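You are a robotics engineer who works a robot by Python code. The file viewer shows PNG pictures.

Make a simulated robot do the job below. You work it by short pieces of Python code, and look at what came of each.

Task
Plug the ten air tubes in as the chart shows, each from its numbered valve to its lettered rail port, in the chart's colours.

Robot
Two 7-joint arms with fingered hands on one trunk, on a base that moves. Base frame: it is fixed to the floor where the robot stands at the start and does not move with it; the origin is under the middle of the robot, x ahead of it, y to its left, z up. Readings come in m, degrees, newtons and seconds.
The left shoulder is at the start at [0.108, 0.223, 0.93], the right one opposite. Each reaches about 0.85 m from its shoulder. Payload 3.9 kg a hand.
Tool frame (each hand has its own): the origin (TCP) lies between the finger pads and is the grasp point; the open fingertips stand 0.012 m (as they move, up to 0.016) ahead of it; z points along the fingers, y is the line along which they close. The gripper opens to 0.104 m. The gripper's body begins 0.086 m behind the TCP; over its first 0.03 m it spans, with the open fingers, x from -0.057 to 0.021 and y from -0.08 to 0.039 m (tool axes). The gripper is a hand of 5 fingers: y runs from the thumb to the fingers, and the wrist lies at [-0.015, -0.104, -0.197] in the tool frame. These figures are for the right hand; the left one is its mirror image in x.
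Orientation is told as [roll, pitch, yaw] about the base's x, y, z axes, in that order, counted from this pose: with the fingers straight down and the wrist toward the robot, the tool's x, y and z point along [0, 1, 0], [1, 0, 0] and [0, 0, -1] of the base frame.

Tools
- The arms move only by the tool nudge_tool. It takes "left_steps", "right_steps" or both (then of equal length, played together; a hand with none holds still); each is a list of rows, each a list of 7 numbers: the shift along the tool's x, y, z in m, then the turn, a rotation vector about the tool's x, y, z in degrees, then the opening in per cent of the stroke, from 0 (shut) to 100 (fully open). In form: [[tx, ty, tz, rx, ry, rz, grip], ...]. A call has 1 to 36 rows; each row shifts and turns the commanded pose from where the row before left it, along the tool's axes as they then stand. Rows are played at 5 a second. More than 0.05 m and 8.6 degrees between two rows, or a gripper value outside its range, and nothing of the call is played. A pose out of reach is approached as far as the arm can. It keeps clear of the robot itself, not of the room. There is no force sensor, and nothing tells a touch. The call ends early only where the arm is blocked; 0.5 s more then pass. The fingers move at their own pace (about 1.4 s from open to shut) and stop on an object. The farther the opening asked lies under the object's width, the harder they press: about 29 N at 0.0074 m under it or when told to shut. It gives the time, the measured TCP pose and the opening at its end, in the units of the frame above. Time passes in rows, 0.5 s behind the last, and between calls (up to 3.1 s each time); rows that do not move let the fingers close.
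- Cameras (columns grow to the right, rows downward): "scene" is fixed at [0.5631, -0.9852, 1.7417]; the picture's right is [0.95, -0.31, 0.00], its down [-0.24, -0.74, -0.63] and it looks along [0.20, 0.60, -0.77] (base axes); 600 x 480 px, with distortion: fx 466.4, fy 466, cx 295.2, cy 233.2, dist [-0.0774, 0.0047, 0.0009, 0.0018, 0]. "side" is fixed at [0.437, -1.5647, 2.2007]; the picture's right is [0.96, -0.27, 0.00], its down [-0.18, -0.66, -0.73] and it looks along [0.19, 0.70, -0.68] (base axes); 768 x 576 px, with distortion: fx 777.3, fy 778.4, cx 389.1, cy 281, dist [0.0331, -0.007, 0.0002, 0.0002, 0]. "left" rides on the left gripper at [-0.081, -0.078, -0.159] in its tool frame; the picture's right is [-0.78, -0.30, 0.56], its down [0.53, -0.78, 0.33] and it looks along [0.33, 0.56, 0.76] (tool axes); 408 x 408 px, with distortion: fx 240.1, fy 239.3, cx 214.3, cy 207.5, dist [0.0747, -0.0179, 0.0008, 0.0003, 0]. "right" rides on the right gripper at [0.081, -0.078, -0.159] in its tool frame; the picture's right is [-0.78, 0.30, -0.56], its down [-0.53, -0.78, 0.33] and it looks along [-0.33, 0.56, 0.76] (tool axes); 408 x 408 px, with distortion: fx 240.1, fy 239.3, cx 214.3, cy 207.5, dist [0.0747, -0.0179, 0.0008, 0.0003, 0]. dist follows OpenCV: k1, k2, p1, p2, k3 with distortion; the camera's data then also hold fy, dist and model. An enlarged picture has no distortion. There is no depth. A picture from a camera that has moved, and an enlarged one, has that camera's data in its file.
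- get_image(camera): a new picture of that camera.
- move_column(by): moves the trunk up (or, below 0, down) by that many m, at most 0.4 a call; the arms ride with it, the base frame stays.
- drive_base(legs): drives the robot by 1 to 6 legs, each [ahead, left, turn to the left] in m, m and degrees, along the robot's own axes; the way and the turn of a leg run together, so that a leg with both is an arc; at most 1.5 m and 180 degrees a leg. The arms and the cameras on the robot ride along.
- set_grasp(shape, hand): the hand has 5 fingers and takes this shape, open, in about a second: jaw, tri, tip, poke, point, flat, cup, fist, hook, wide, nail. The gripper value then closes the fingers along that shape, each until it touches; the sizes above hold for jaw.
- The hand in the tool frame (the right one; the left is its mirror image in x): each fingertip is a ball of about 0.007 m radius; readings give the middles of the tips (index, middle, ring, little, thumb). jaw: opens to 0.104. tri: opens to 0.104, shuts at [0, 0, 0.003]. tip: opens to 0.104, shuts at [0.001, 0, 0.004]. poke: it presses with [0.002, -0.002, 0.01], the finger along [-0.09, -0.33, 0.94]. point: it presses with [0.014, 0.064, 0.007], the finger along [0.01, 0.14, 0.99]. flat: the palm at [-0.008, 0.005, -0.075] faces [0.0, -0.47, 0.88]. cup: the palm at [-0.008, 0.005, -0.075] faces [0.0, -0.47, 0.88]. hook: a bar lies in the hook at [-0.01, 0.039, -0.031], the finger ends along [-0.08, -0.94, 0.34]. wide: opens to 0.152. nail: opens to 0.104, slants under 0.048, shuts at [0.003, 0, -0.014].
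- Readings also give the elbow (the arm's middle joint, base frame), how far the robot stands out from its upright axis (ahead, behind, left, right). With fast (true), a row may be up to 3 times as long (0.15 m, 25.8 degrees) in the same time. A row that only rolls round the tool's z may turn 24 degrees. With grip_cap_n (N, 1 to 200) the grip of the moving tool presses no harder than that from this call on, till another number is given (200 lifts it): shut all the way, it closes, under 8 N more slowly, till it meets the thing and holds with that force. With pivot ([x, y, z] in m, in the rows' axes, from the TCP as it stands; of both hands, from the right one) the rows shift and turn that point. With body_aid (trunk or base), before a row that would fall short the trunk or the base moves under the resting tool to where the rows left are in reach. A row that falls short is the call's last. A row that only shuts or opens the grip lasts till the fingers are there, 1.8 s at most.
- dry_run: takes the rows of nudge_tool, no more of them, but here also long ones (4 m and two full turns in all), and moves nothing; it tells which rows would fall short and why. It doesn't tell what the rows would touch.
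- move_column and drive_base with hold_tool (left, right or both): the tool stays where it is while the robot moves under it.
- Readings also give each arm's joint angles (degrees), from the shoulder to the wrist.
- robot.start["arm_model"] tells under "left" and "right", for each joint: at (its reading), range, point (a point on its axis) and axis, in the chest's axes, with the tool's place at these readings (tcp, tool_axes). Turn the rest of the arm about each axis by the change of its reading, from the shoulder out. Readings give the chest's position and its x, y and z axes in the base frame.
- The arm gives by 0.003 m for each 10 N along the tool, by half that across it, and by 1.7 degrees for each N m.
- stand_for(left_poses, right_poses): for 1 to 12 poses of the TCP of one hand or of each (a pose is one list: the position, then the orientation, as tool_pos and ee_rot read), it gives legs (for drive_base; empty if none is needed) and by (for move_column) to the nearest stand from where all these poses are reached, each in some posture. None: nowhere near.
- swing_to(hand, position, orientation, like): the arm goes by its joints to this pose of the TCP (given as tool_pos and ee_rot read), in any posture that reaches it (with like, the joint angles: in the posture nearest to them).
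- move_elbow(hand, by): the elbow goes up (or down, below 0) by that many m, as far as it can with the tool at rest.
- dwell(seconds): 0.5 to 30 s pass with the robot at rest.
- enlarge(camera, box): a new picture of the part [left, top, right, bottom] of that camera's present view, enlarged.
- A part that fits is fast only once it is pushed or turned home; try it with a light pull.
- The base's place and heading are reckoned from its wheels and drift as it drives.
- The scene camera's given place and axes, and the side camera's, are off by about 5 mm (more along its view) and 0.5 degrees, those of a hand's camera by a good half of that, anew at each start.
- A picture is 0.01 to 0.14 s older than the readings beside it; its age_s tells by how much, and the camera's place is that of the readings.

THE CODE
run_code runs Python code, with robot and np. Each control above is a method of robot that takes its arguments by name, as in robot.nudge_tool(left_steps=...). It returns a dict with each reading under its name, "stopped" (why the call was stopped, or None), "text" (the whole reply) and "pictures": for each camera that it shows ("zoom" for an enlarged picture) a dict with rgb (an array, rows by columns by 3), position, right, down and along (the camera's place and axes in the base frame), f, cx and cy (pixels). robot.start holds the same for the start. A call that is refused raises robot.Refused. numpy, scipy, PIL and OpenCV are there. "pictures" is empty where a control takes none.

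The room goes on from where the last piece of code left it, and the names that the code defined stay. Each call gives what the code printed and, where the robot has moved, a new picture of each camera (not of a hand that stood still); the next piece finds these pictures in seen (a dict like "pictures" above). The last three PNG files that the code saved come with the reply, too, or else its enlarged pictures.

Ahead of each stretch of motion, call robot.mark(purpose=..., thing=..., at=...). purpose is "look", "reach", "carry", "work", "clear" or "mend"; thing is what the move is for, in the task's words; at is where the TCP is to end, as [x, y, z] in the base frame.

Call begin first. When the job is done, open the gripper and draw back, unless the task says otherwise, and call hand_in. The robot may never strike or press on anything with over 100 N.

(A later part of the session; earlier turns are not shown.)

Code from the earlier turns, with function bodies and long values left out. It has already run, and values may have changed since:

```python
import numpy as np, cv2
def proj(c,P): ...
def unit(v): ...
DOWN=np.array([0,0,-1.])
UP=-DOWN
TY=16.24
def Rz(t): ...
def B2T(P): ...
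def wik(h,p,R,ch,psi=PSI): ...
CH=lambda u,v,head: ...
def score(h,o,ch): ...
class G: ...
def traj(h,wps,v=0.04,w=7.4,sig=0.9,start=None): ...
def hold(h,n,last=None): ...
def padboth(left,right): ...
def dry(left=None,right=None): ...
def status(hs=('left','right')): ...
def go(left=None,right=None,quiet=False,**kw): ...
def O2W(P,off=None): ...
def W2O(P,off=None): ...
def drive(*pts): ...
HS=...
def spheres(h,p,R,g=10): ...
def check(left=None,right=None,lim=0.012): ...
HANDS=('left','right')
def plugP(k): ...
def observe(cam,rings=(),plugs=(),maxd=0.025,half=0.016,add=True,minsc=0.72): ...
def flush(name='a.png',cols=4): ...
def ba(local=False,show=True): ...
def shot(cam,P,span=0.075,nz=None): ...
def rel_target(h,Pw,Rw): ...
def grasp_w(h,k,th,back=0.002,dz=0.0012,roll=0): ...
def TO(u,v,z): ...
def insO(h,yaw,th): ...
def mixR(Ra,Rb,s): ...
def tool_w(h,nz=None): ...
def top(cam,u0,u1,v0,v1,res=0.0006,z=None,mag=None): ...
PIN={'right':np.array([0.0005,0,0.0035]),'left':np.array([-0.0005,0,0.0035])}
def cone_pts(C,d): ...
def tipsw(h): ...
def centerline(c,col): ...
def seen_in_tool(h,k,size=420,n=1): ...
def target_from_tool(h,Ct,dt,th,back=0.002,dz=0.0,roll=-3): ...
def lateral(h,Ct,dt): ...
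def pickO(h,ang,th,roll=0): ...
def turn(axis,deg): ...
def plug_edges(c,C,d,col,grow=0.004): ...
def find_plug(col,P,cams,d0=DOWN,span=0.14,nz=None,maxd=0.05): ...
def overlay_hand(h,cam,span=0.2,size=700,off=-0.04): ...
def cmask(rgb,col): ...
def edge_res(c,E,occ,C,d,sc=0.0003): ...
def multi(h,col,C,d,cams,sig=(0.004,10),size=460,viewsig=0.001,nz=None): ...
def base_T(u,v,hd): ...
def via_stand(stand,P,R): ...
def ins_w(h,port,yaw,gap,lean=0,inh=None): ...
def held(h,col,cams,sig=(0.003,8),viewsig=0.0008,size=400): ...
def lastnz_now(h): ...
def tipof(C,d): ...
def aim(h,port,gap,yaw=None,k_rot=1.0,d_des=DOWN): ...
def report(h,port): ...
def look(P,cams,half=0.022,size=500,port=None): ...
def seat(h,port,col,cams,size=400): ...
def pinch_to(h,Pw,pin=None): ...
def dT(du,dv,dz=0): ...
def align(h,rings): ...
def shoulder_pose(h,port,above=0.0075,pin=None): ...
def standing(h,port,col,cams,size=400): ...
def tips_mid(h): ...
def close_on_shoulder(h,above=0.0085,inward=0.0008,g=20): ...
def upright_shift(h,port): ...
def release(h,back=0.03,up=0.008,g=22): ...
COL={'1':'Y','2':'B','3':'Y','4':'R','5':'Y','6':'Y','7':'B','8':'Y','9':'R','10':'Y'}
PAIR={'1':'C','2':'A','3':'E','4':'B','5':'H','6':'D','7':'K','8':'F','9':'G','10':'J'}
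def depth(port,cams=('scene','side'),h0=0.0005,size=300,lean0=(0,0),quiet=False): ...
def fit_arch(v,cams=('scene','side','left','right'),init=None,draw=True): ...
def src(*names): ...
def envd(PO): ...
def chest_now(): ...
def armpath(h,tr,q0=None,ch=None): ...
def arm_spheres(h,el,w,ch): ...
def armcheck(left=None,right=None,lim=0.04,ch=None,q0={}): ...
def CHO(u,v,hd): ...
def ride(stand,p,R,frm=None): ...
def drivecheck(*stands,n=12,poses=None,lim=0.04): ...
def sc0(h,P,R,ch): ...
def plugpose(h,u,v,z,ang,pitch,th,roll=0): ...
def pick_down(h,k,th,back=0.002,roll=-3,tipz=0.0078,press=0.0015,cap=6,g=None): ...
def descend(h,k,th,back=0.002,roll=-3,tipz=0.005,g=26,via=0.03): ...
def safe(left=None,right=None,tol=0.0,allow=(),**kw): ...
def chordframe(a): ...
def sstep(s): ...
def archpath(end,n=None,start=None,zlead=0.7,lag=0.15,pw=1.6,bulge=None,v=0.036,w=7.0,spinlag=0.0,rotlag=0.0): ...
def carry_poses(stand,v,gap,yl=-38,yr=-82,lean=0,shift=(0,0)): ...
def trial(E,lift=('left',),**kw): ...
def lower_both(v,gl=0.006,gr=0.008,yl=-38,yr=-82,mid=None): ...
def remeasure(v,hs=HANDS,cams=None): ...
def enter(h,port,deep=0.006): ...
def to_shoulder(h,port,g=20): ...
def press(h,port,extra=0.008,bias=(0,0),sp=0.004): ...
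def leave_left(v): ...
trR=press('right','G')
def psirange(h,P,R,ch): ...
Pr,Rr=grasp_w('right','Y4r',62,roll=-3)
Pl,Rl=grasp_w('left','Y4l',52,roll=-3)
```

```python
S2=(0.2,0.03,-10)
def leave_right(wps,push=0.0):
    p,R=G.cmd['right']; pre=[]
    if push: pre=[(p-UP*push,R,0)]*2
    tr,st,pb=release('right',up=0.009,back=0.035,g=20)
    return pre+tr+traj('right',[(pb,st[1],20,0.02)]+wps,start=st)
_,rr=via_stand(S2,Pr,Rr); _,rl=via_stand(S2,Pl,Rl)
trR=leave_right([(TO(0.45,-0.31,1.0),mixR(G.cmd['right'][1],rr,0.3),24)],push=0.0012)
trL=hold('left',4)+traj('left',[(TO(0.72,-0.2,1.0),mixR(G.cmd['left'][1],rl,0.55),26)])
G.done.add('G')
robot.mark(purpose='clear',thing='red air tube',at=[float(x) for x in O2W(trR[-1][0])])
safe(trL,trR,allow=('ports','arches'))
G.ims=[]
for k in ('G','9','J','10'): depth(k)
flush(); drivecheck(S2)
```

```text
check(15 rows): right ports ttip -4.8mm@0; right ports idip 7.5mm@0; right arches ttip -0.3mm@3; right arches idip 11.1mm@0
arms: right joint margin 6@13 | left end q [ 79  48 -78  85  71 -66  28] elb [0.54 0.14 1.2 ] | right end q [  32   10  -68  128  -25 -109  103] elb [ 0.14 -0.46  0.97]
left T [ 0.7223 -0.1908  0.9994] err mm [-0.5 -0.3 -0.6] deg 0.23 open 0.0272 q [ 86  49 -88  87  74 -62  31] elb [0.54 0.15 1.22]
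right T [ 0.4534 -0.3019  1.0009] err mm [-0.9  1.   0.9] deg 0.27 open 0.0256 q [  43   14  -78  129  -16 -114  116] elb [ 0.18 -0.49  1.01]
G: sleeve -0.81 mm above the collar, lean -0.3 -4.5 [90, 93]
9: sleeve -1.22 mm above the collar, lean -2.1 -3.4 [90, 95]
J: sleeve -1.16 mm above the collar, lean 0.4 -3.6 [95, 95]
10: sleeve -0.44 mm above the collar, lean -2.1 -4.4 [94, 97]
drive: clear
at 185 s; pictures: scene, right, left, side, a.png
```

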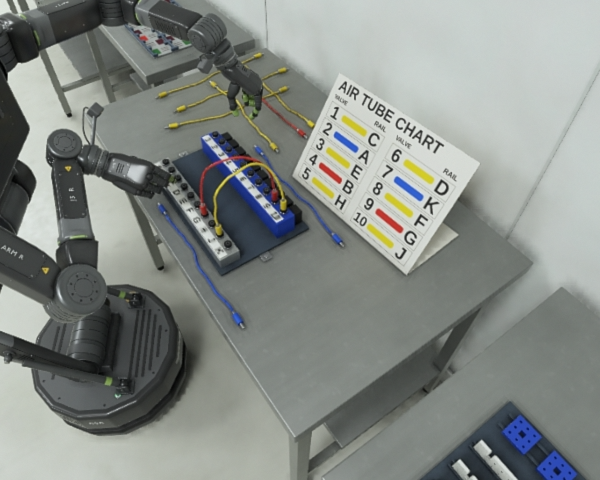

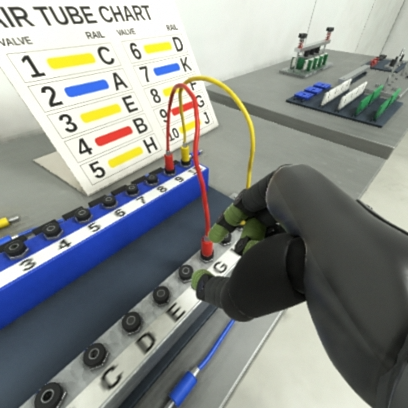

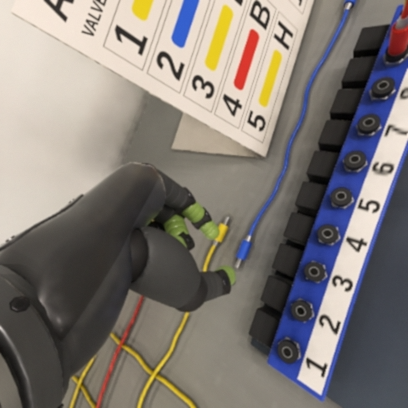

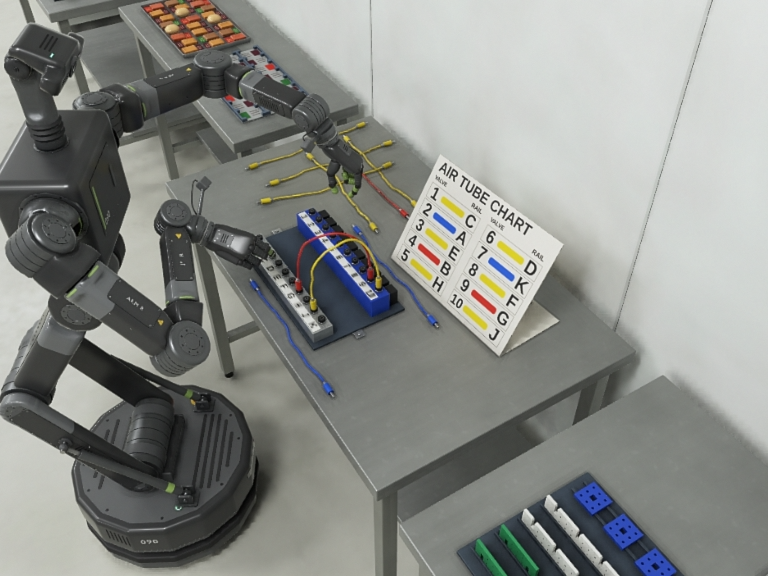

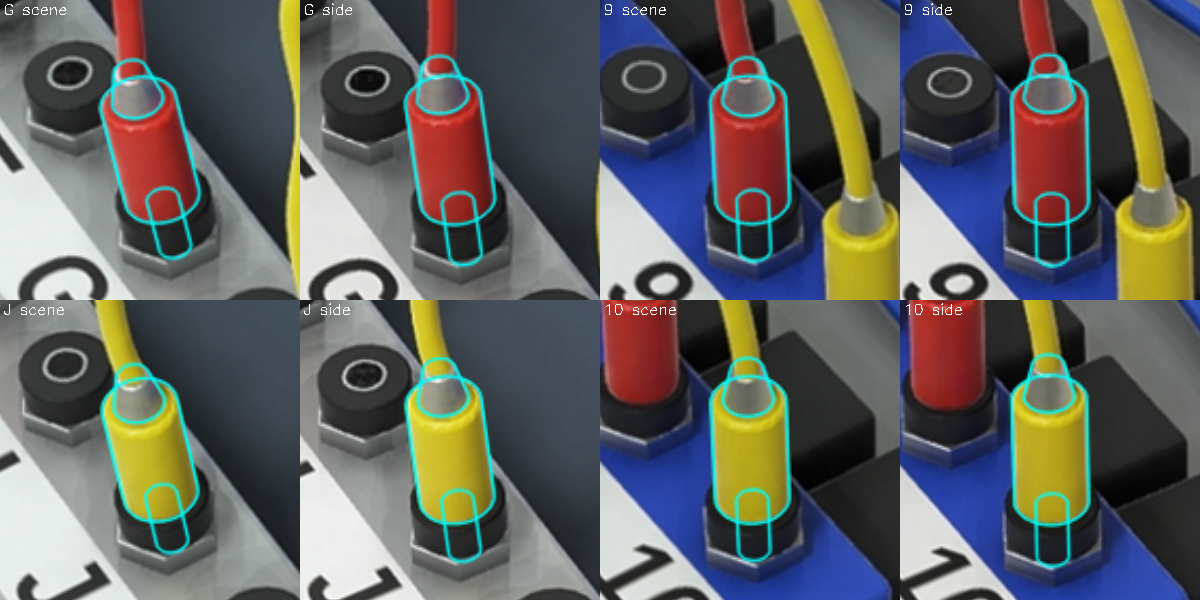

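```python
G.ims=[]
G.free|={'Y4r','B1l','Y4l','R1r','Y5r','R1l','Y5l','B2l'}
observe('left',rings=list('12345678'),plugs=['Y4r','B1l'],half=0.006); observe('right',rings=list('34567')+list('BCDE'),plugs=['B2l'],half=0.006); ba(local=True,show=False)
robot.mark(purpose='reach',thing='yellow air tube',at=[float(x) for x in Pr])
drive(S2); status()
observe('left',rings=list('123456ABC'),plugs=['Y4r','Y4l','B1l']); observe('right',rings=list('123456ABCDE'),plugs=['Y4r','B1l','R1r','Y5r']); ba(local=True)
flush(cols=5)
for k in ('Y4l','Y4r','B1l','R1r','Y5r'): print(k,B2T(plugP(k))[:2].round(4),round(np.degrees(G.PL[k][2])-TY,1))
```

```text
left 1(-0.6,-0.6) 2(-0.6,-0.6) 3(-0.6,-0.5) 4(-0.6,-0.5) 5(-0.5,-0.4) 6(-0.5,-0.4) 7(-0.4,-0.3) 8(-0.5,-0.3) Y4r(-0.7,-0.4,-0.3deg) rim 0.74 B1l(-0.4,-0.9,0.5deg) rim 0.98
right 3(-0.8,0.1) 4(-0.7,0.3) 5(-0.8,0.3) 6(-0.8,0.4) 7(-0.7,0.5) B(-0.4,0.3) C(-0.4,0.4) D(-0.5,0.4) E(-0.5,0.5) B2l(0.6,-1.0,0.7deg) rim 0.50
base [ 0.199  0.032 -9.44 ] None
left T [0.7947 0.186  0.9993] err mm [0. 0. 0.] deg 0.00 open 0.0272 q [ 86  48 -88  87  74 -62  31] elb [0.51 0.44 1.22]
right T [ 0.5789 -0.0105  1.0014] err mm [0. 0. 0.] deg 0.00 open 0.0256 q [  43   14  -78  129  -16 -114  116] elb [ 0.38 -0.28  1.01]
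left Y4l(2.4,-6.4,4.9deg) rim 0.91
right 6(0.6,-5.6) Y4r(0.4,-4.8,-2.0deg) rim 0.57 B1l none R1r(0.5,-4.7,-3.2deg) rim 0.56 Y5r(1.6,-4.8,-4.3deg) rim 0.46
off [-1.7 -3.8] -0.52 rms 0.12
 nz left [0. 0. 0.] [-0.  0. -0.]
 nz right [-0.   0.1  0.1] [-0.01 -0.01  0.01]
Y4l [0.8091 0.1736] 93.4
Y4r [ 0.7999 -0.2106] -96.4
B1l [ 0.7559 -0.2015] 87.4
R1r [ 0.9017 -0.2049] -89.6
Y5r [ 0.9507 -0.1877] -92.1
at 187 s; pictures: scene, right, left, side, a.png
```

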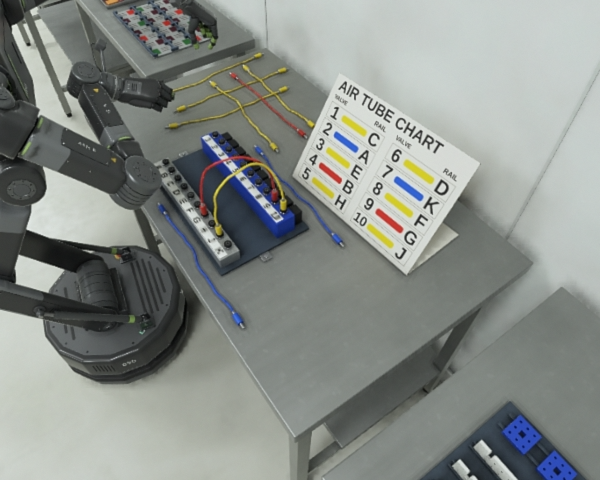

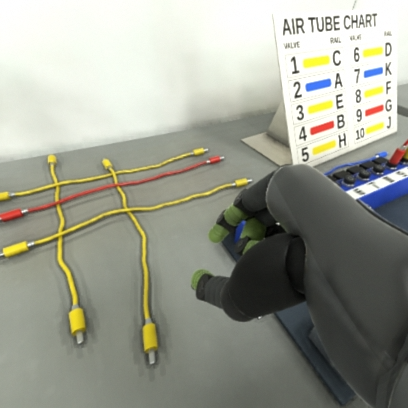

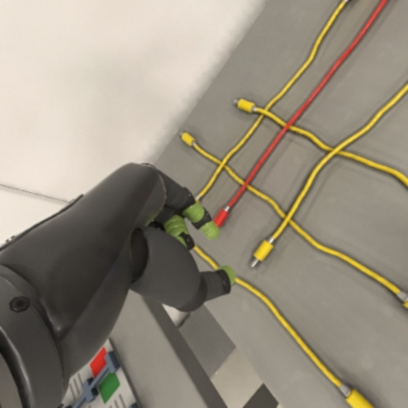

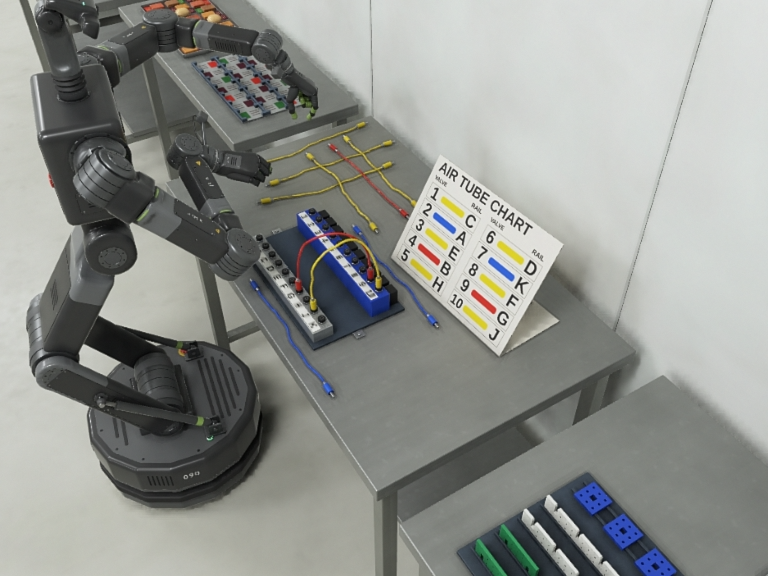

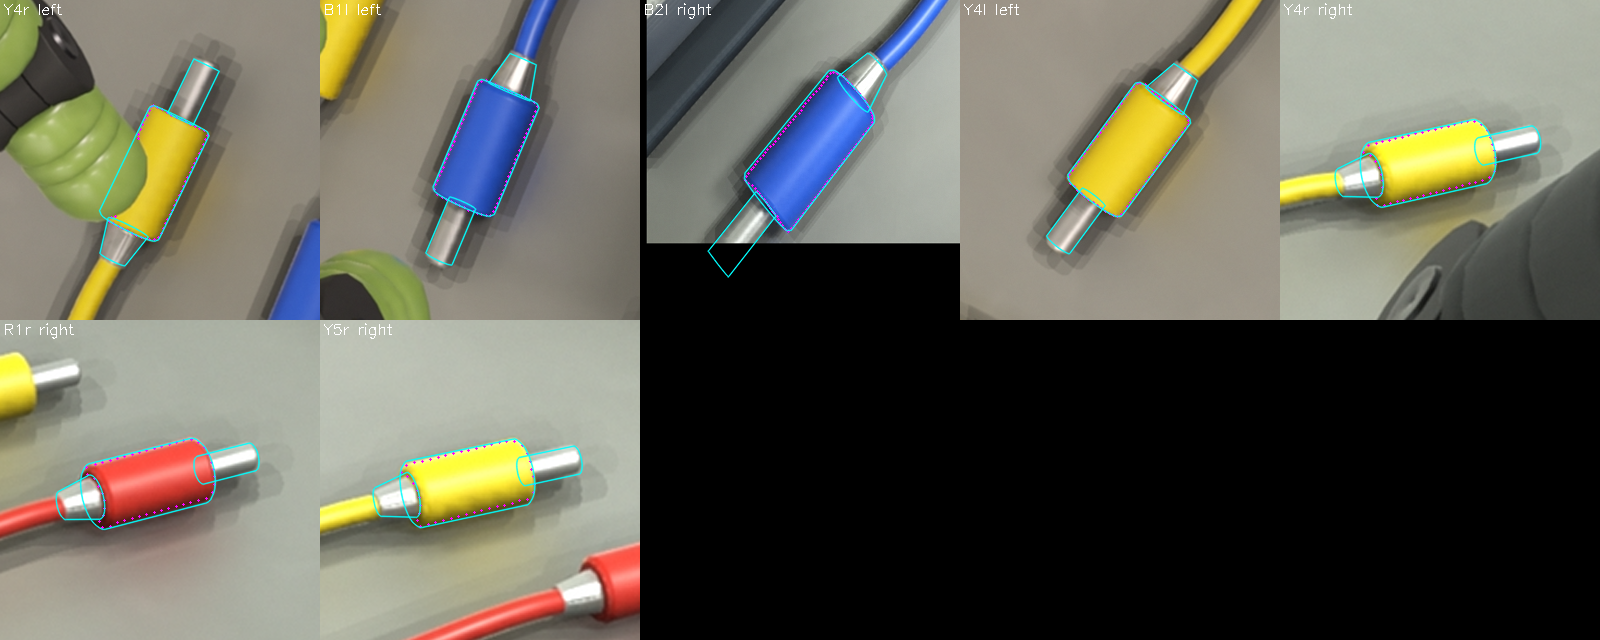

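```python
def descend(h,k,th,back=0.002,roll=-3,tipz=0.005,g=24,via=0.03,pre=()):
    Pw,Rw=grasp_w(h,k,th,back=back,dz=tipz-G.rs,roll=roll); pg,rg=rel_target(h,Pw,Rw)
    wps=[(w[0],mixR(G.cmd[h][1],rg,w[1]),g) for w in pre]
    return traj(h,wps+[(pg+UP*via,rg,g),(pg+UP*0.008,rg,g,0.014),(pg,rg,g,0.005)],sig=0.6),Pw
trR,Pr=descend('right','Y4r',63,g=23,via=0.04,pre=[(TO(0.74,-0.14,0.98),0.75)]); trL,Pl=descend('left','Y4l',54,via=0.04)
n=max(len(trL),len(trR)); trL=hold('left',n-len(trL))+trL
check(trL,trR); armcheck(trL,trR); dry(trL,trR)
G.ims=[]
p,R=tool_w('right'); look(p+R@np.array([0.085,-0.086,-0.17]),('scene','side'),half=0.06,size=500)
p,R=tool_w('right')
z=shot('side',p+R@np.array([0.085,-0.086,-0.17]),0.14); v=z['rgb'].copy()
for P,r in [(p+R@np.array([0.085,-0.086,-0.17]),0.028),(p+R@np.array([0.081,-0.078,-0.159]),0.003)]:
    uv=proj(z,P)[0]; cv2.circle(v,tuple(uv.astype(int).tolist()),int(r*z['f']/np.linalg.norm(P-z['position'])),(255,0,255),1)
G.ims.append(v); flush()
```

```text
check(16 rows): both hands cam/cam -7.5mm@10; left table ttip -2.2mm@15; right table ttip -2.1mm@15; left table idip 9.1mm@15; right table idip 10.4mm@15
arms: right joint margin 5@0; both arms -7@10 | left end q [  76   20 -108   69   34  -84   70] elb [0.56 0.29 1.16] | right end q [ 57  10 -67  59   8 -72  41] elb [ 0.44 -0.27  1.07]
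dry(16 rows): every row is in reach
left fingertips at the last pose, as now bent (base frame): [[0.744, 0.403, 0.857], [0.728, 0.372, 0.902], [0.721, 0.38, 0.918], [0.718, 0.383, 0.93], [0.706, 0.389, 0.856]]
right fingertips at the last pose, as now bent (base frame): [[0.844, 0.034, 0.855], [0.816, 0.043, 0.904], [0.814, 0.033, 0.919], [0.814, 0.025, 0.929], [0.806, 0.027, 0.854]]
at 187 s; pictures: scene, side
```

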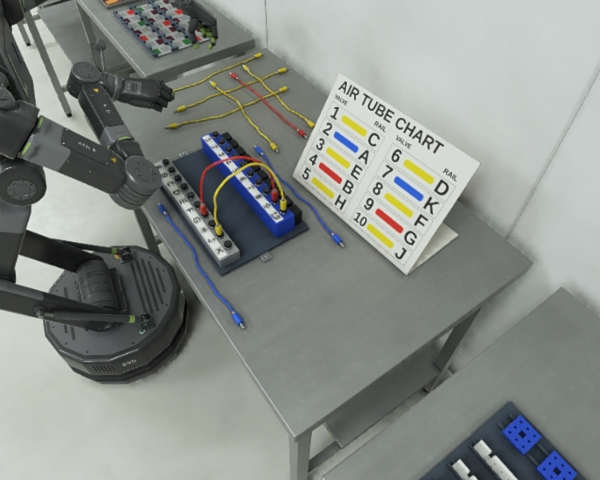

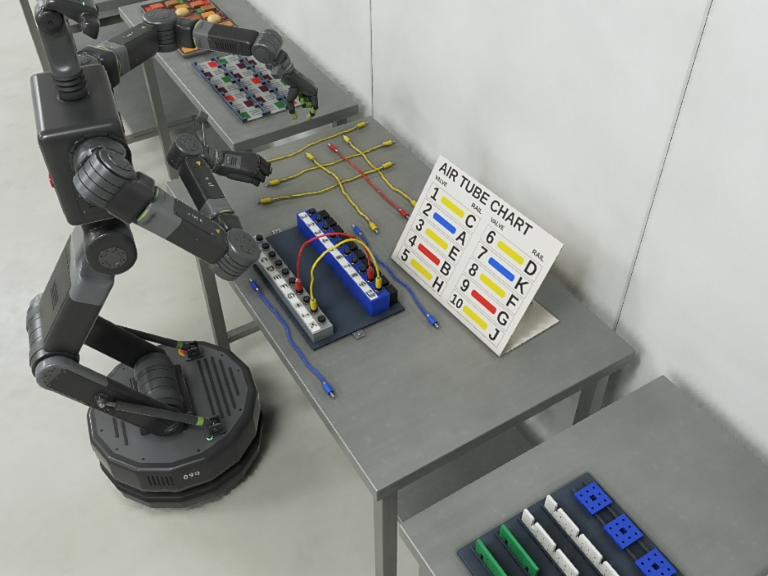

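```python
def camgap(trL,trR):
    d,n=padboth(trL,trR); out=[]
    for i in range(n):
        a=spheres('left',*d['left'][i]); b=spheres('right',*d['right'][i]); out.append(int(((np.linalg.norm(a[0][:,None]-b[0][None],axis=2)-a[1][:,None]-b[1][None]).min())*1000))
    print(out)
camgap(trL,trR)
p,R=tool_w('right'); G.ims=[]
for cam in ('side','scene'):
    z=shot(cam,p+R@np.array([0.085,-0.086,-0.17]),0.14)
    if z is None: print(cam,'none'); continue
    v=z['rgb'].copy()
    for P,r in [(p+R@np.array([0.085,-0.086,-0.17]),0.028),(p+R@np.array([0.081,-0.078,-0.159]),0.003)]:
        uv=proj(z,P)[0]; cv2.circle(v,tuple(uv.astype(int).tolist()),int(r*z['f']/np.linalg.norm(P-z['position'])),(255,0,255),1)
    G.ims.append(v)
flush('d.png')
```

```text
[192, 171, 148, 127, 105, 73, 40, 17, 2, -5, -7, -7, -7, -7, -7, -7]
at 187 s; pictures: d.png
```

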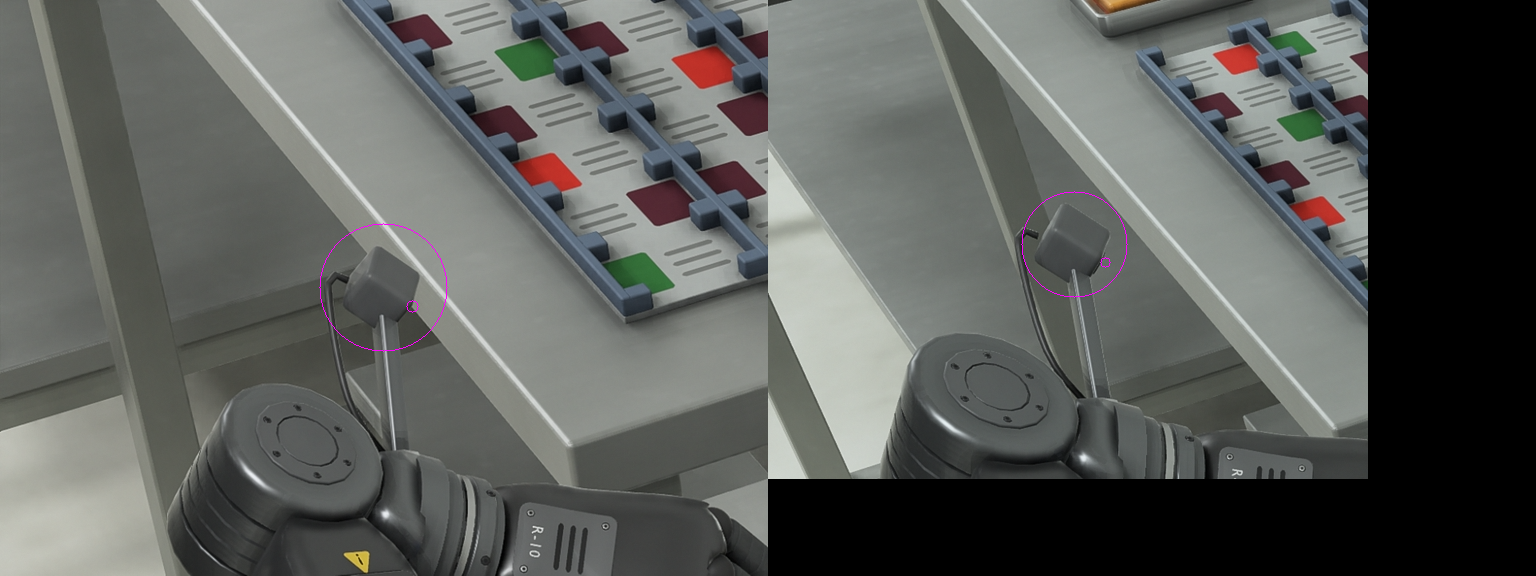

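```python
HS[-1,3]=0.022
def descend(h,k,th,back=0.002,roll=-3,tipz=0.005,g=24,via=0.03,pre=(),dyaw=0):
    Pw,Rw=grasp_w(h,k,th,back=back,dz=tipz-G.rs,roll=roll); Rw2=Rz(np.radians(dyaw))@Rw; Pw=Pw+Rw@PIN[h]-Rw2@PIN[h]; pg,rg=rel_target(h,Pw,Rw2)
    wps=[(w[0],mixR(G.cmd[h][1],rg,w[1]),g) for w in pre]
    s=-1 if h=='right' else 1; dt=np.array([s*np.sin(np.radians(th)),0,np.cos(np.radians(th))]); G.inh[h]=(PIN[h]+dt*back+np.array([-s*dt[2],0,s*dt[0]])*0.002,dt)
    return traj(h,wps+[(pg+UP*via,rg,g),(pg+UP*0.008,rg,g,0.014),(pg,rg,g,0.005)],sig=0.6),Pw
trR,Pr=descend('right','Y4r',64,g=23,via=0.04,pre=[(TO(0.74,-0.15,0.98),0.75)],dyaw=3,back=0.001); trL,Pl=descend('left','Y4l',55,via=0.04,dyaw=-3,back=0.001)
n=max(len(trL),len(trR)); trL=hold('left',n-len(trL))+trL
camgap(trL,trR)
safe(trL,trR,grip_cap_n=8)
G.ims=[]
for h in HANDS:
    held(h,'Y',(h,'scene','side')); lateral(h,*G.inh[h]); print([ (B2T(t)-[0,0,G.zt]).round(4) for t in tipsw(h)],B2T(G.plug[h][0]))
flush(cols=3)
```

```text
[204, 185, 164, 146, 126, 96, 66, 45, 30, 20, 17, 17, 17, 17, 17, 17]
check(16 rows): both hands cam/cam 17.3mm@15; left table ttip -2.2mm@15; right table ttip -2.1mm@15; left table idip 9.3mm@15; right table idip 10.6mm@15
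arms: right joint margin 5@0; both arms 17@15 | left end q [  76   22 -108   72   33  -82   69] elb [0.56 0.3  1.16] | right end q [ 57  12 -66  61   9 -70  38] elb [ 0.43 -0.28  1.07]
left T [0.8062 0.1758 0.863 ] err mm [-1.1 -0.7  4.3] deg 0.11 open 0.0255 q [  75   23 -106   74   31  -83   69] elb [0.56 0.31 1.15]
right T [ 0.802  -0.2004  0.8619] err mm [-0.7  3.1  2.9] deg 0.20 open 0.0254 q [ 64  14 -82  63  19 -69  48] elb [ 0.45 -0.3   1.1 ]
left in hand [-0.3 -2.7  1.5] theta 64.1 side -12.7 dirT [-0.236  0.961  0.143] sd [0.9 2.3 1.2 2.2 1.5] shift [[0.1, -0.1], [0.0, 0.0], [0.0, 0.0]] [178, 0, 0]
  plug against the tips: outward -0.8, along -0.6, across -3.8 mm
[array([0.8292, 0.1726, 0.0109]), array([0.7888, 0.1734, 0.0105])] [0.8052 0.1712 0.8614]
right in hand [-2.1  0.1  7.9] theta 63.9 side -1.9 dirT [-0.091 -0.996 -0.   ] sd [0.5 0.7 0.6 0.7 0.9] shift [[0.2, -0.2], [-0.5, -0.2], [-0.3, -0.1]] [202, 56, 60]
  plug against the tips: outward 3.8, along 3.6, across -0.5 mm
[array([ 0.82  , -0.2074,  0.0088]), array([ 0.7817, -0.2071,  0.0092])] [ 0.8005 -0.2108  0.8559]
at 191 s; pictures: scene, right, left, side, a.png
```

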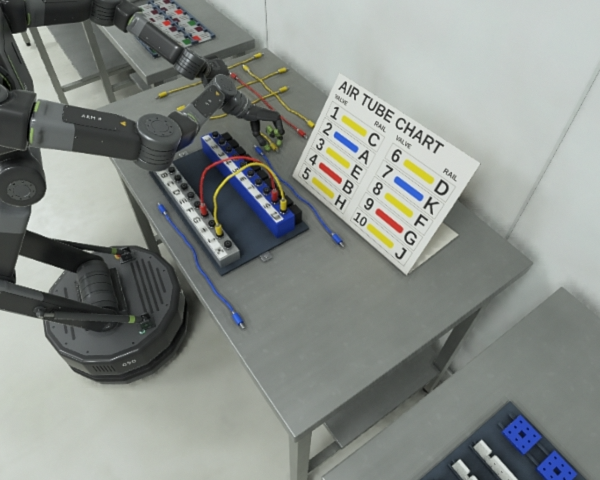

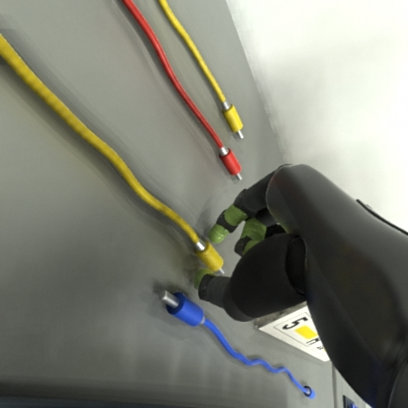

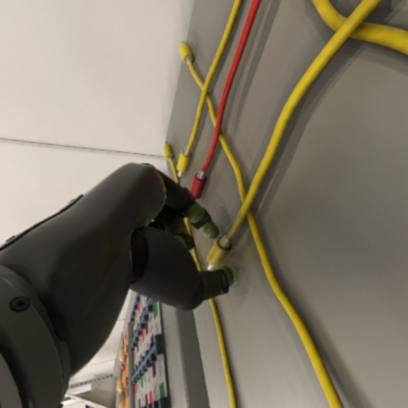

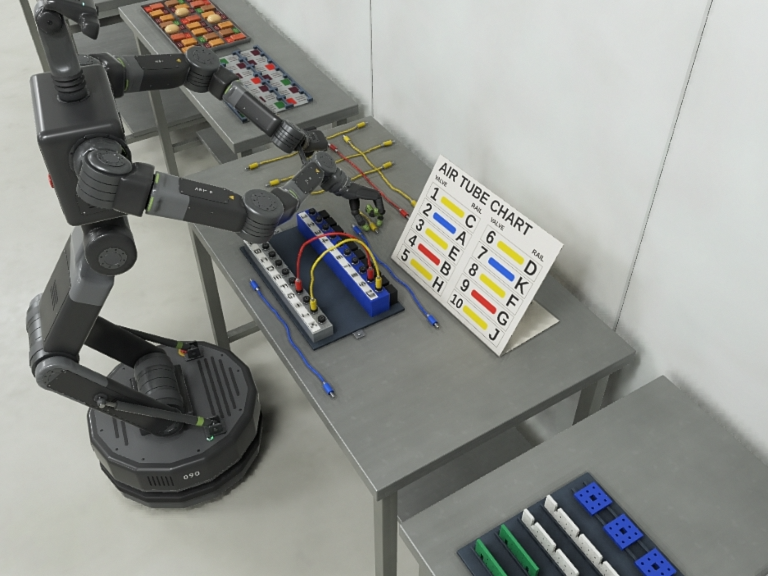

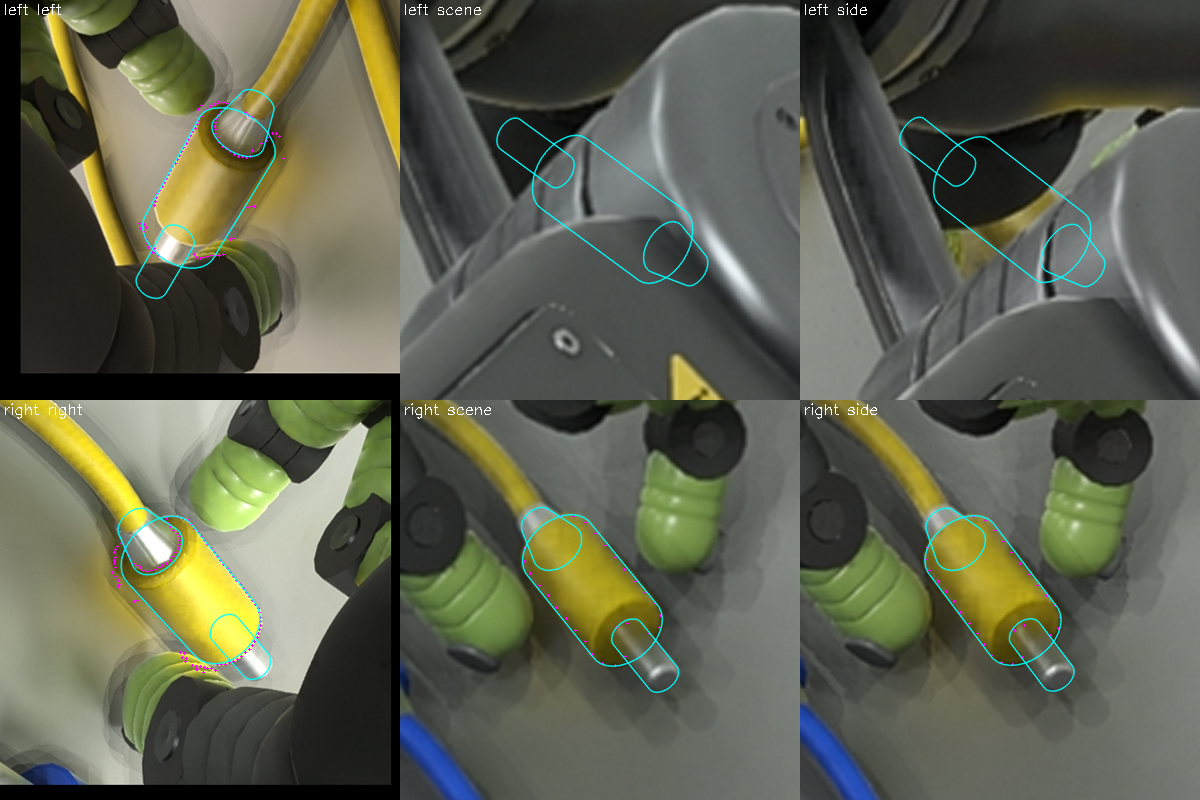

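```python
def shut(h,press=0.0):
    p,R=G.cmd[h]; return [(p,R,0),(p-UP*press*0.5,R,0),(p-UP*press,R,0),(p-UP*press,R,0)]
def inh0(h,th,back=0.002,out=0.002):
    s=-1 if h=='right' else 1; dt=np.array([s*np.sin(np.radians(th)),0,np.cos(np.radians(th))]); G.inh[h]=(PIN[h]+dt*back+np.array([-s*dt[2],0,s*dt[0]])*s*out,dt)
go(shut('left'),shut('right',0.001),grip_cap_n=8)
inh0('left',55); print(G.inh['left'])
G.ims=[]
for h in HANDS:
    held(h,'Y',(h,'scene','side') if h=='right' else (h,),sig=(0.002,4)); lateral(h,*G.inh[h]); print([ (B2T(t)-[0,0,G.zt]).round(4) for t in tipsw(h)],B2T(G.plug[h][0]))
flush(cols=4)
```

```text
left T [0.805  0.1751 0.8608] err mm [-2.1 -1.6  2.2] deg 0.26 open 0.009 q [  75   23 -106   74   31  -83   69] elb [0.55 0.31 1.16]
right T [ 0.802  -0.2027  0.8623] err mm [-0.   0.9  4.4] deg 0.44 open 0.0097 q [ 64  14 -82  63  19 -69  48] elb [ 0.45 -0.3   1.1 ]
(array([-0.    ,  0.    ,  0.0063]), array([0.8192, 0.    , 0.5736]))
left in hand [-0.8  1.   4.6] theta 56.6 side -1.3 dirT [-0.034  0.999  0.028] sd [0.8 1.7 1.  1.7 1.4] shift [[0.1, 0.2]] [172]
  plug against the tips: outward 1.6, along -0.6, across 0.8 mm
[array([0.8186, 0.1713, 0.0074]), array([0.7951, 0.174 , 0.0081])] [0.8076 0.1722 0.8566]
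right in hand [-1.6 -3.   7. ] theta 64.3 side 1.2 dirT [-0.037 -0.999  0.011] sd [0.5 0.7 0.6 1.  0.9] shift [[0.0, -0.1], [0.0, -0.1], [0.2, -0.0]] [171, 50, 56]
  plug against the tips: outward 3.4, along 2.6, across 0.0 mm
[array([ 0.8092, -0.2087,  0.0092]), array([ 0.7852, -0.2102,  0.01  ])] [ 0.7974 -0.212   0.8567]
at 193 s; pictures: scene, right, left, side, a.png
```

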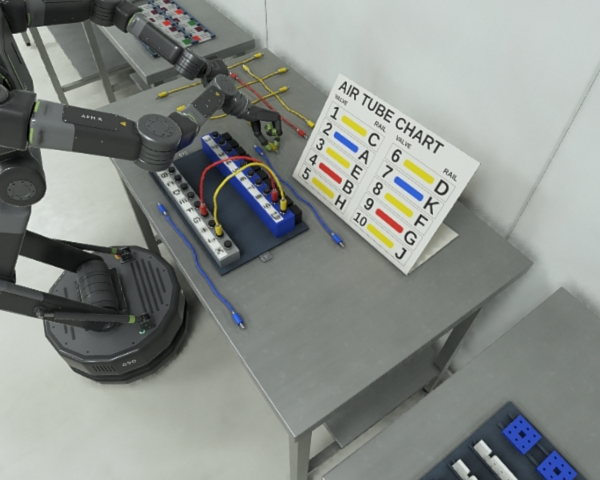

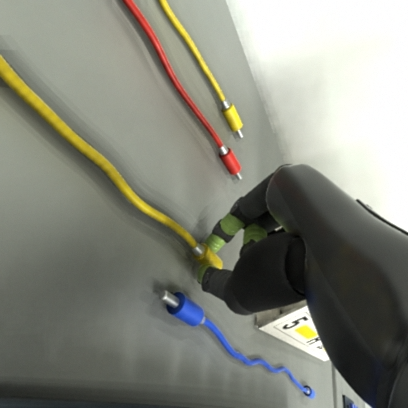

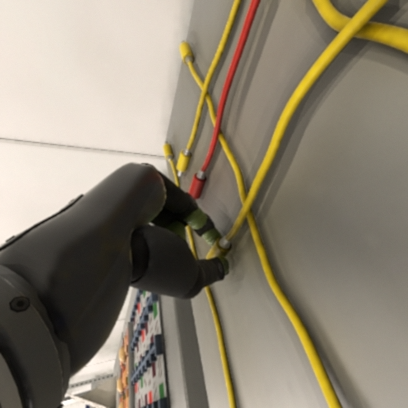

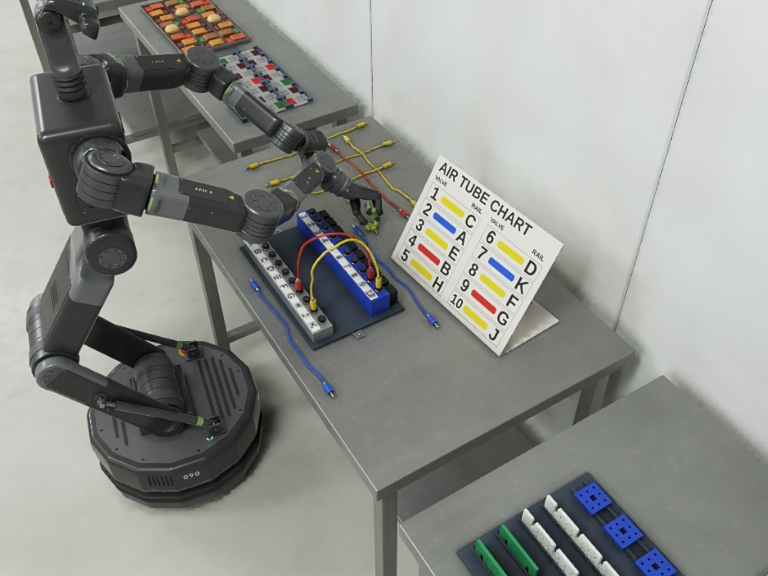

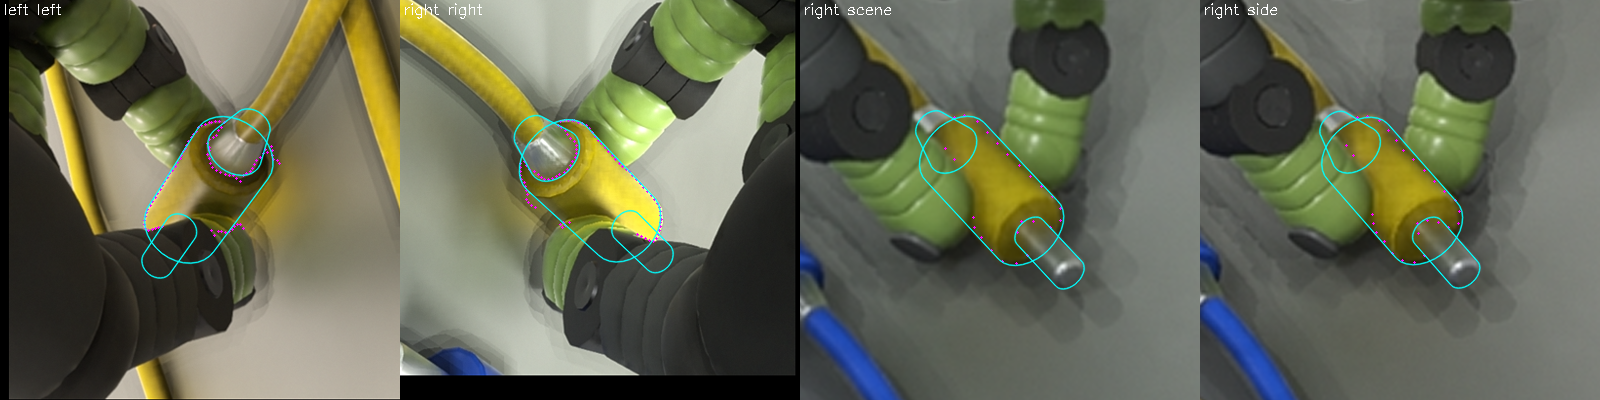

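```python
SP=(0.11,-0.10,-30)
E=carry_poses(SP,'8',0.075,yr=-86,shift=(0.0,0.035))
print({h:B2T(O2W(E[h][0])) for h in E})
trL,trR=trial(E,lift=HANDS,lag=0.1,zlead=0.6)
camgap(trL,trR); drivecheck(SP,poses=E)
for h,port,yaw in (('left','8',-38),('right','F',-86)): print(psirange(h,*ins_w(h,port,yaw,0),CH(*SP)))
```

```text
{'left': array([ 0.8053, -0.027 ,  1.0261]), 'right': array([ 0.6293, -0.0183,  1.0066])}
arch path: 21 rows, span 0.386 -> 0.174, twist {'left': 71, 'right': 33}
check(23 rows): left table ttip 2.9mm@0; right table ttip 2.0mm@0; both hands cam/cam 16.8mm@0
arms: both arms 17@0 | left end q [ 100   28 -134   73   41   20  129] elb [0.56 0.34 1.28] | right end q [  43   15  -80  120  -25 -105  152] elb [ 0.37 -0.29  1.01]
every row is in reach
[16, 16, 20, 30, 46, 63, 79, 95, 111, 126, 141, 155, 168, 180, 190, 199, 207, 207, 188, 169, 152, 142, 139]
drive: right arches 37@1.00
(np.float64(2.1094543024087993), (-35, 135))
(np.float64(2.0537573506730267), (5, 130))
at 193 s; pictures: scene, side
```

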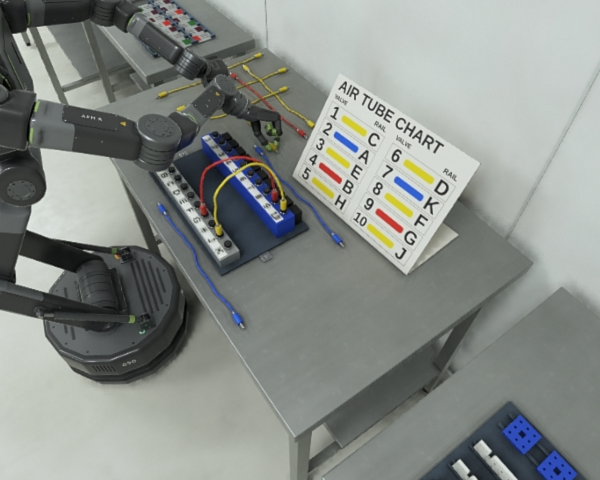

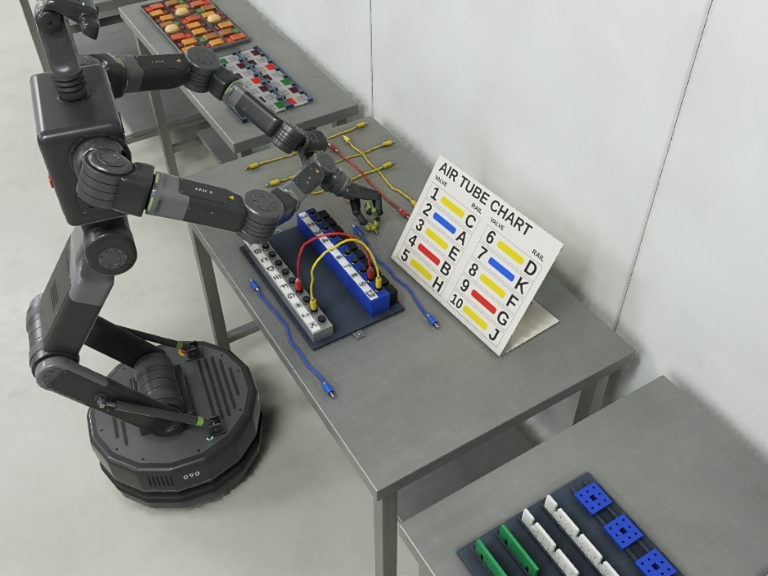

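```python
def q6map(h,tr,psis=(40,60,80,100,120),ch=None):
    ch=chest_now() if ch is None else ch
    for ps in psis:
        o=[wik(h,t[0],t[1],ch,np.radians([float(ps)])) for t in tr[::2]]
        print(ps,' '.join('%4.0f/%4.0f'%(x[0][0][4],x[0][0][5]) if x else '   none  ' for x in o))
q6map('left',trL)
print([int(a[4]) for a in armpath('left',trL)[::2]])
```

```text
40  -14/ -88  -14/ -89  -12/ -89   -6/ -78    4/ -66   17/ -55   32/ -46   48/ -41   63/ -40   73/ -44   78/ -49   79/ -52
60    1/ -89    1/ -90    2/ -90    4/ -79   10/ -65   19/ -51   33/ -39   51/ -31   71/ -28   86/ -31   93/ -37   94/ -40
80   16/ -88   17/ -88   16/ -88   14/ -76   15/ -61   20/ -46   29/ -31   47/ -20   78/ -16  104/ -19  113/ -25  114/ -28
100   31/ -83   31/ -83   29/ -83   24/ -71   20/ -57   18/ -41   18/ -25   22/ -12   78/  -3  151/  -9  151/ -16  148/ -19
120   45/ -75   45/ -75   41/ -74   32/ -64   23/ -51   13/ -37    0/ -23  -27/ -13  -81/ -10 -124/ -12 -150/ -16 -158/ -18
[100, 100, 98, 98, 98, 98, 98, 98, 104, 116, 126, 128]
at 193 s; pictures: none, as the robot has not moved
```

```python
E=carry_poses(SP,'8',0.085,yl=-50,yr=-86,shift=(0.0,0.035))
trL,trR=trial(E,lift=HANDS,lag=0.1,zlead=0.6,spinlag=0.3)
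q6map('left',trL,(80,100,120)); print([int(a[4]) for a in armpath('left',trL)[::2]])
for yaw in (-38,-45,-50): print(yaw,psirange('left',*ins_w('left','8',yaw,0),CH(*SP)),wik('left',*ins_w('left','8',yaw,0),CH(*SP),np.radians([80.,100]))[0][:2].round().tolist())
```

```text
arch path: 20 rows, span 0.386 -> 0.174, twist {'left': 59, 'right': 33}
check(22 rows): left table ttip 2.9mm@0; right table ttip 2.0mm@0; both hands cam/cam 16.8mm@0
arms: both arms 17@0 | left end q [ 69  28 -67  58 122 -48   3] elb [0.55 0.34 1.14] | right end q [  40   14  -77  121  -27 -104  148] elb [ 0.37 -0.28  1.  ]
every row is in reach
80   16/ -88   18/ -88   25/ -86   34/ -72   49/ -60   60/ -46   80/ -36  105/ -32  125/ -35  133/ -40  134/ -43
100   31/ -83   32/ -83   37/ -79   44/ -64   58/ -49   68/ -34   94/ -24  132/ -22  155/ -28  162/ -34  161/ -38
120   45/ -75   46/ -75   49/ -69   53/ -53   66/ -37   76/ -22  122/ -12  178/ -17 -168/ -27 -166/ -34 -169/ -37
[100, 100, 96, 94, 90, 86, 82, 76, 72, 70, 70]
-38 (np.float64(2.1094543024087993), (-35, 135)) [[66.0, 26.0, -80.0, 59.0, 126.0, -25.0, 6.0], [76.0, 26.0, -102.0, 59.0, 164.0, -19.0, -17.0]]
-45 (np.float64(2.293027066113637), (-140, 140)) [[67.0, 22.0, -80.0, 49.0, 137.0, -36.0, -9.0], [76.0, 22.0, -101.0, 49.0, 167.0, -32.0, -23.0]]
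-50 (np.float64(1.970197529670791), (-140, 140)) [[69.0, 18.0, -80.0, 40.0, 142.0, -45.0, -17.0], [75.0, 18.0, -101.0, 40.0, 168.0, -42.0, -26.0]]
at 193 s; pictures: scene, side
```

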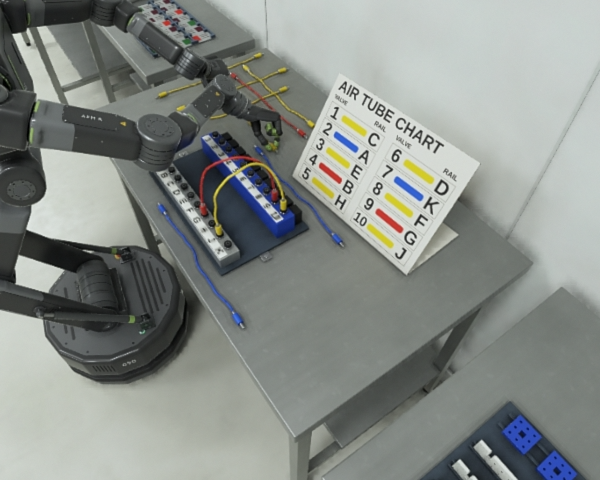

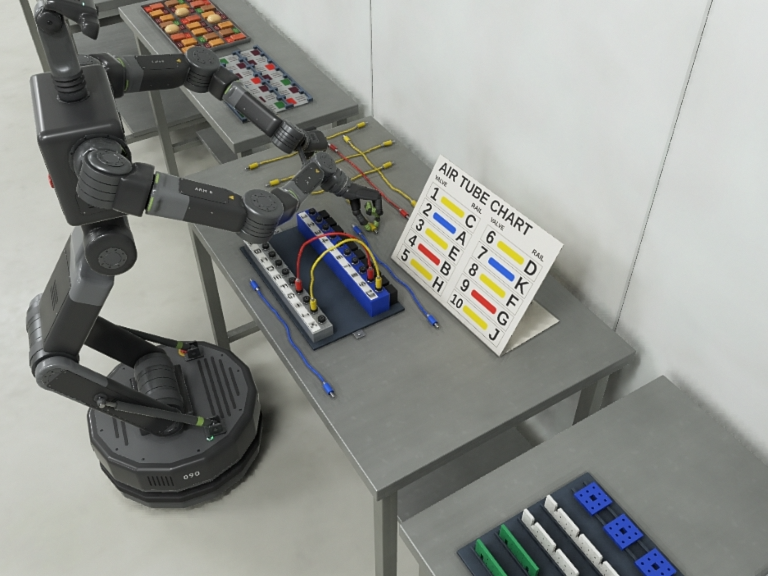

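```python
def outward(h):
    Ct,dt=G.inh[h]; e=unit(np.cross([0,1,0],dt)); e=e if e[2]>0 else -e; return (Ct-tips_mid(h))@e
def holding(col):
    ok=True
    for h in HANDS:
        held(h,col,(h,'scene','side')); lateral(h,*G.inh[h]); ok&=(G.r[h+'_opening']>0.005 and outward(h)<0.0062 and G.fit['n'][0]>80)
    return ok
robot.mark(purpose='carry',thing='yellow air tube',at=[float(x) for x in G.po['8']+UP*0.035])
safe(trL,trR)
G.ims=[]; ok=holding('Y'); flush(cols=3); print(ok)
def arrive(SP,v):
    drivecheck(SP); drive(SP); free=[k for k in G.po if k not in G.done]
    for h in HANDS: observe(h,rings=free,half=0.014)
    ba(local=True); G.ims=[]
    for h in HANDS: held(h,COL[v],(h,'scene','side')); lateral(h,*G.inh[h])
    report('left',v); report('right',PAIR[v]); status()
if ok: arrive(SP,'8'); flush('b.png',cols=3)
```

```text
check(22 rows): left table ttip 2.9mm@0; right table ttip 2.0mm@0; both hands cam/cam 16.8mm@0
arms: both arms 17@0 | left end q [ 69  28 -67  58 122 -48   3] elb [0.55 0.34 1.14] | right end q [  40   14  -77  121  -27 -104  148] elb [ 0.37 -0.28  1.  ]
left T [ 0.8062 -0.0222  1.037 ] err mm [-0.2 -0.3  0.8] deg 0.19 open 0.0095 q [ 69  29 -69  60 123 -46   4] elb [0.54 0.35 1.14]
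right T [ 0.6282 -0.0142  1.0145] err mm [-1.3  0.2 -2.1] deg 0.20 open 0.0087 q [  36   13  -74  121  -30 -103  145] elb [ 0.36 -0.28  0.98]
left in hand [-0.   1.7  7. ] theta 53.6 side 0.2 dirT [-0.002 -0.056 -0.998] sd [0.5 0.7 0.6 1.  0.5] shift [[0.3, 0.6], [0.2, -0.4], [0.3, -0.3]] [179, 78, 87]
  plug against the tips: outward 3.6, along 1.1, across 1.2 mm
right in hand [-0.3 -2.5  7. ] theta 67.5 side -1.7 dirT [-0.07   0.027 -0.997] sd [0.5 0.8 0.7 0.8 1.1] shift [[-1.0, -0.5], [-0.4, 0.7], [-0.4, 0.4]] [159, 44, 49]
  plug against the tips: outward 3.4, along 1.0, across -0.1 mm
True
drive: right arches 38@1.00
base [  0.113  -0.102 -29.24 ] None
left 5(-1.7,4.4) 6(-1.7,4.4) 7(-1.6,4.3) K(-2.3,3.2)
right 2(-0.7,5.8) 3(-0.8,5.7) C(-1.0,5.7) 4(-0.7,5.7) D(-1.0,5.6) 5(-0.8,5.6) 6(-0.7,5.5) 8(-0.7,5.4)
off [-0.4 -9.1] -0.5 rms 0.25
 nz left [-0.3  0.4  0.3] [-0.05 -0.12  0.08]
 nz right [0.2 0.1 0.2] [ 0.    0.03 -0.  ]
left in hand [-1.3  1.7  6.3] theta 50.9 side 2.5 dirT [-0.029 -0.112 -0.993] sd [0.5 0.7 0.7 0.8 0.4] shift [[0.3, 0.4], [0.2, -0.2], [0.3, -0.1]] [200, 84, 83]
  plug against the tips: outward 3.2, along 0.7, across 2.2 mm
right in hand [-0.1 -3.   6.2] theta 67.2 side 1.0 dirT [-0.051  0.001 -0.999] sd [0.5 0.7 0.7 1.1 0.8] shift [[0.1, 0.0], [0.1, -0.1], [0.1, -0.0]] [163, 64, 64]
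  plug against the tips: outward 2.8, along 0.5, across -0.6 mm
  left -> 8: tip off (u,v) -0.02 32.17, height 84.58 mm; lean -1.7 -6.4 deg
  right -> F: tip off (u,v) 0.74 34.53, height 85.85 mm; lean -2.9 0.1 deg
left T [ 0.6647 -0.3539  1.037 ] err mm [0. 0. 0.] deg 0.00 open 0.0108 q [ 69  29 -69  60 123 -46   4] elb [0.54 0.08 1.14]
right T [ 0.5017 -0.2879  1.0161] err mm [0. 0. 0.] deg 0.00 open 0.0083 q [  36   13  -74  121  -30 -103  145] elb [ 0.16 -0.44  0.99]
at 200 s; pictures: scene, right, left, side, a.png, b.png
```

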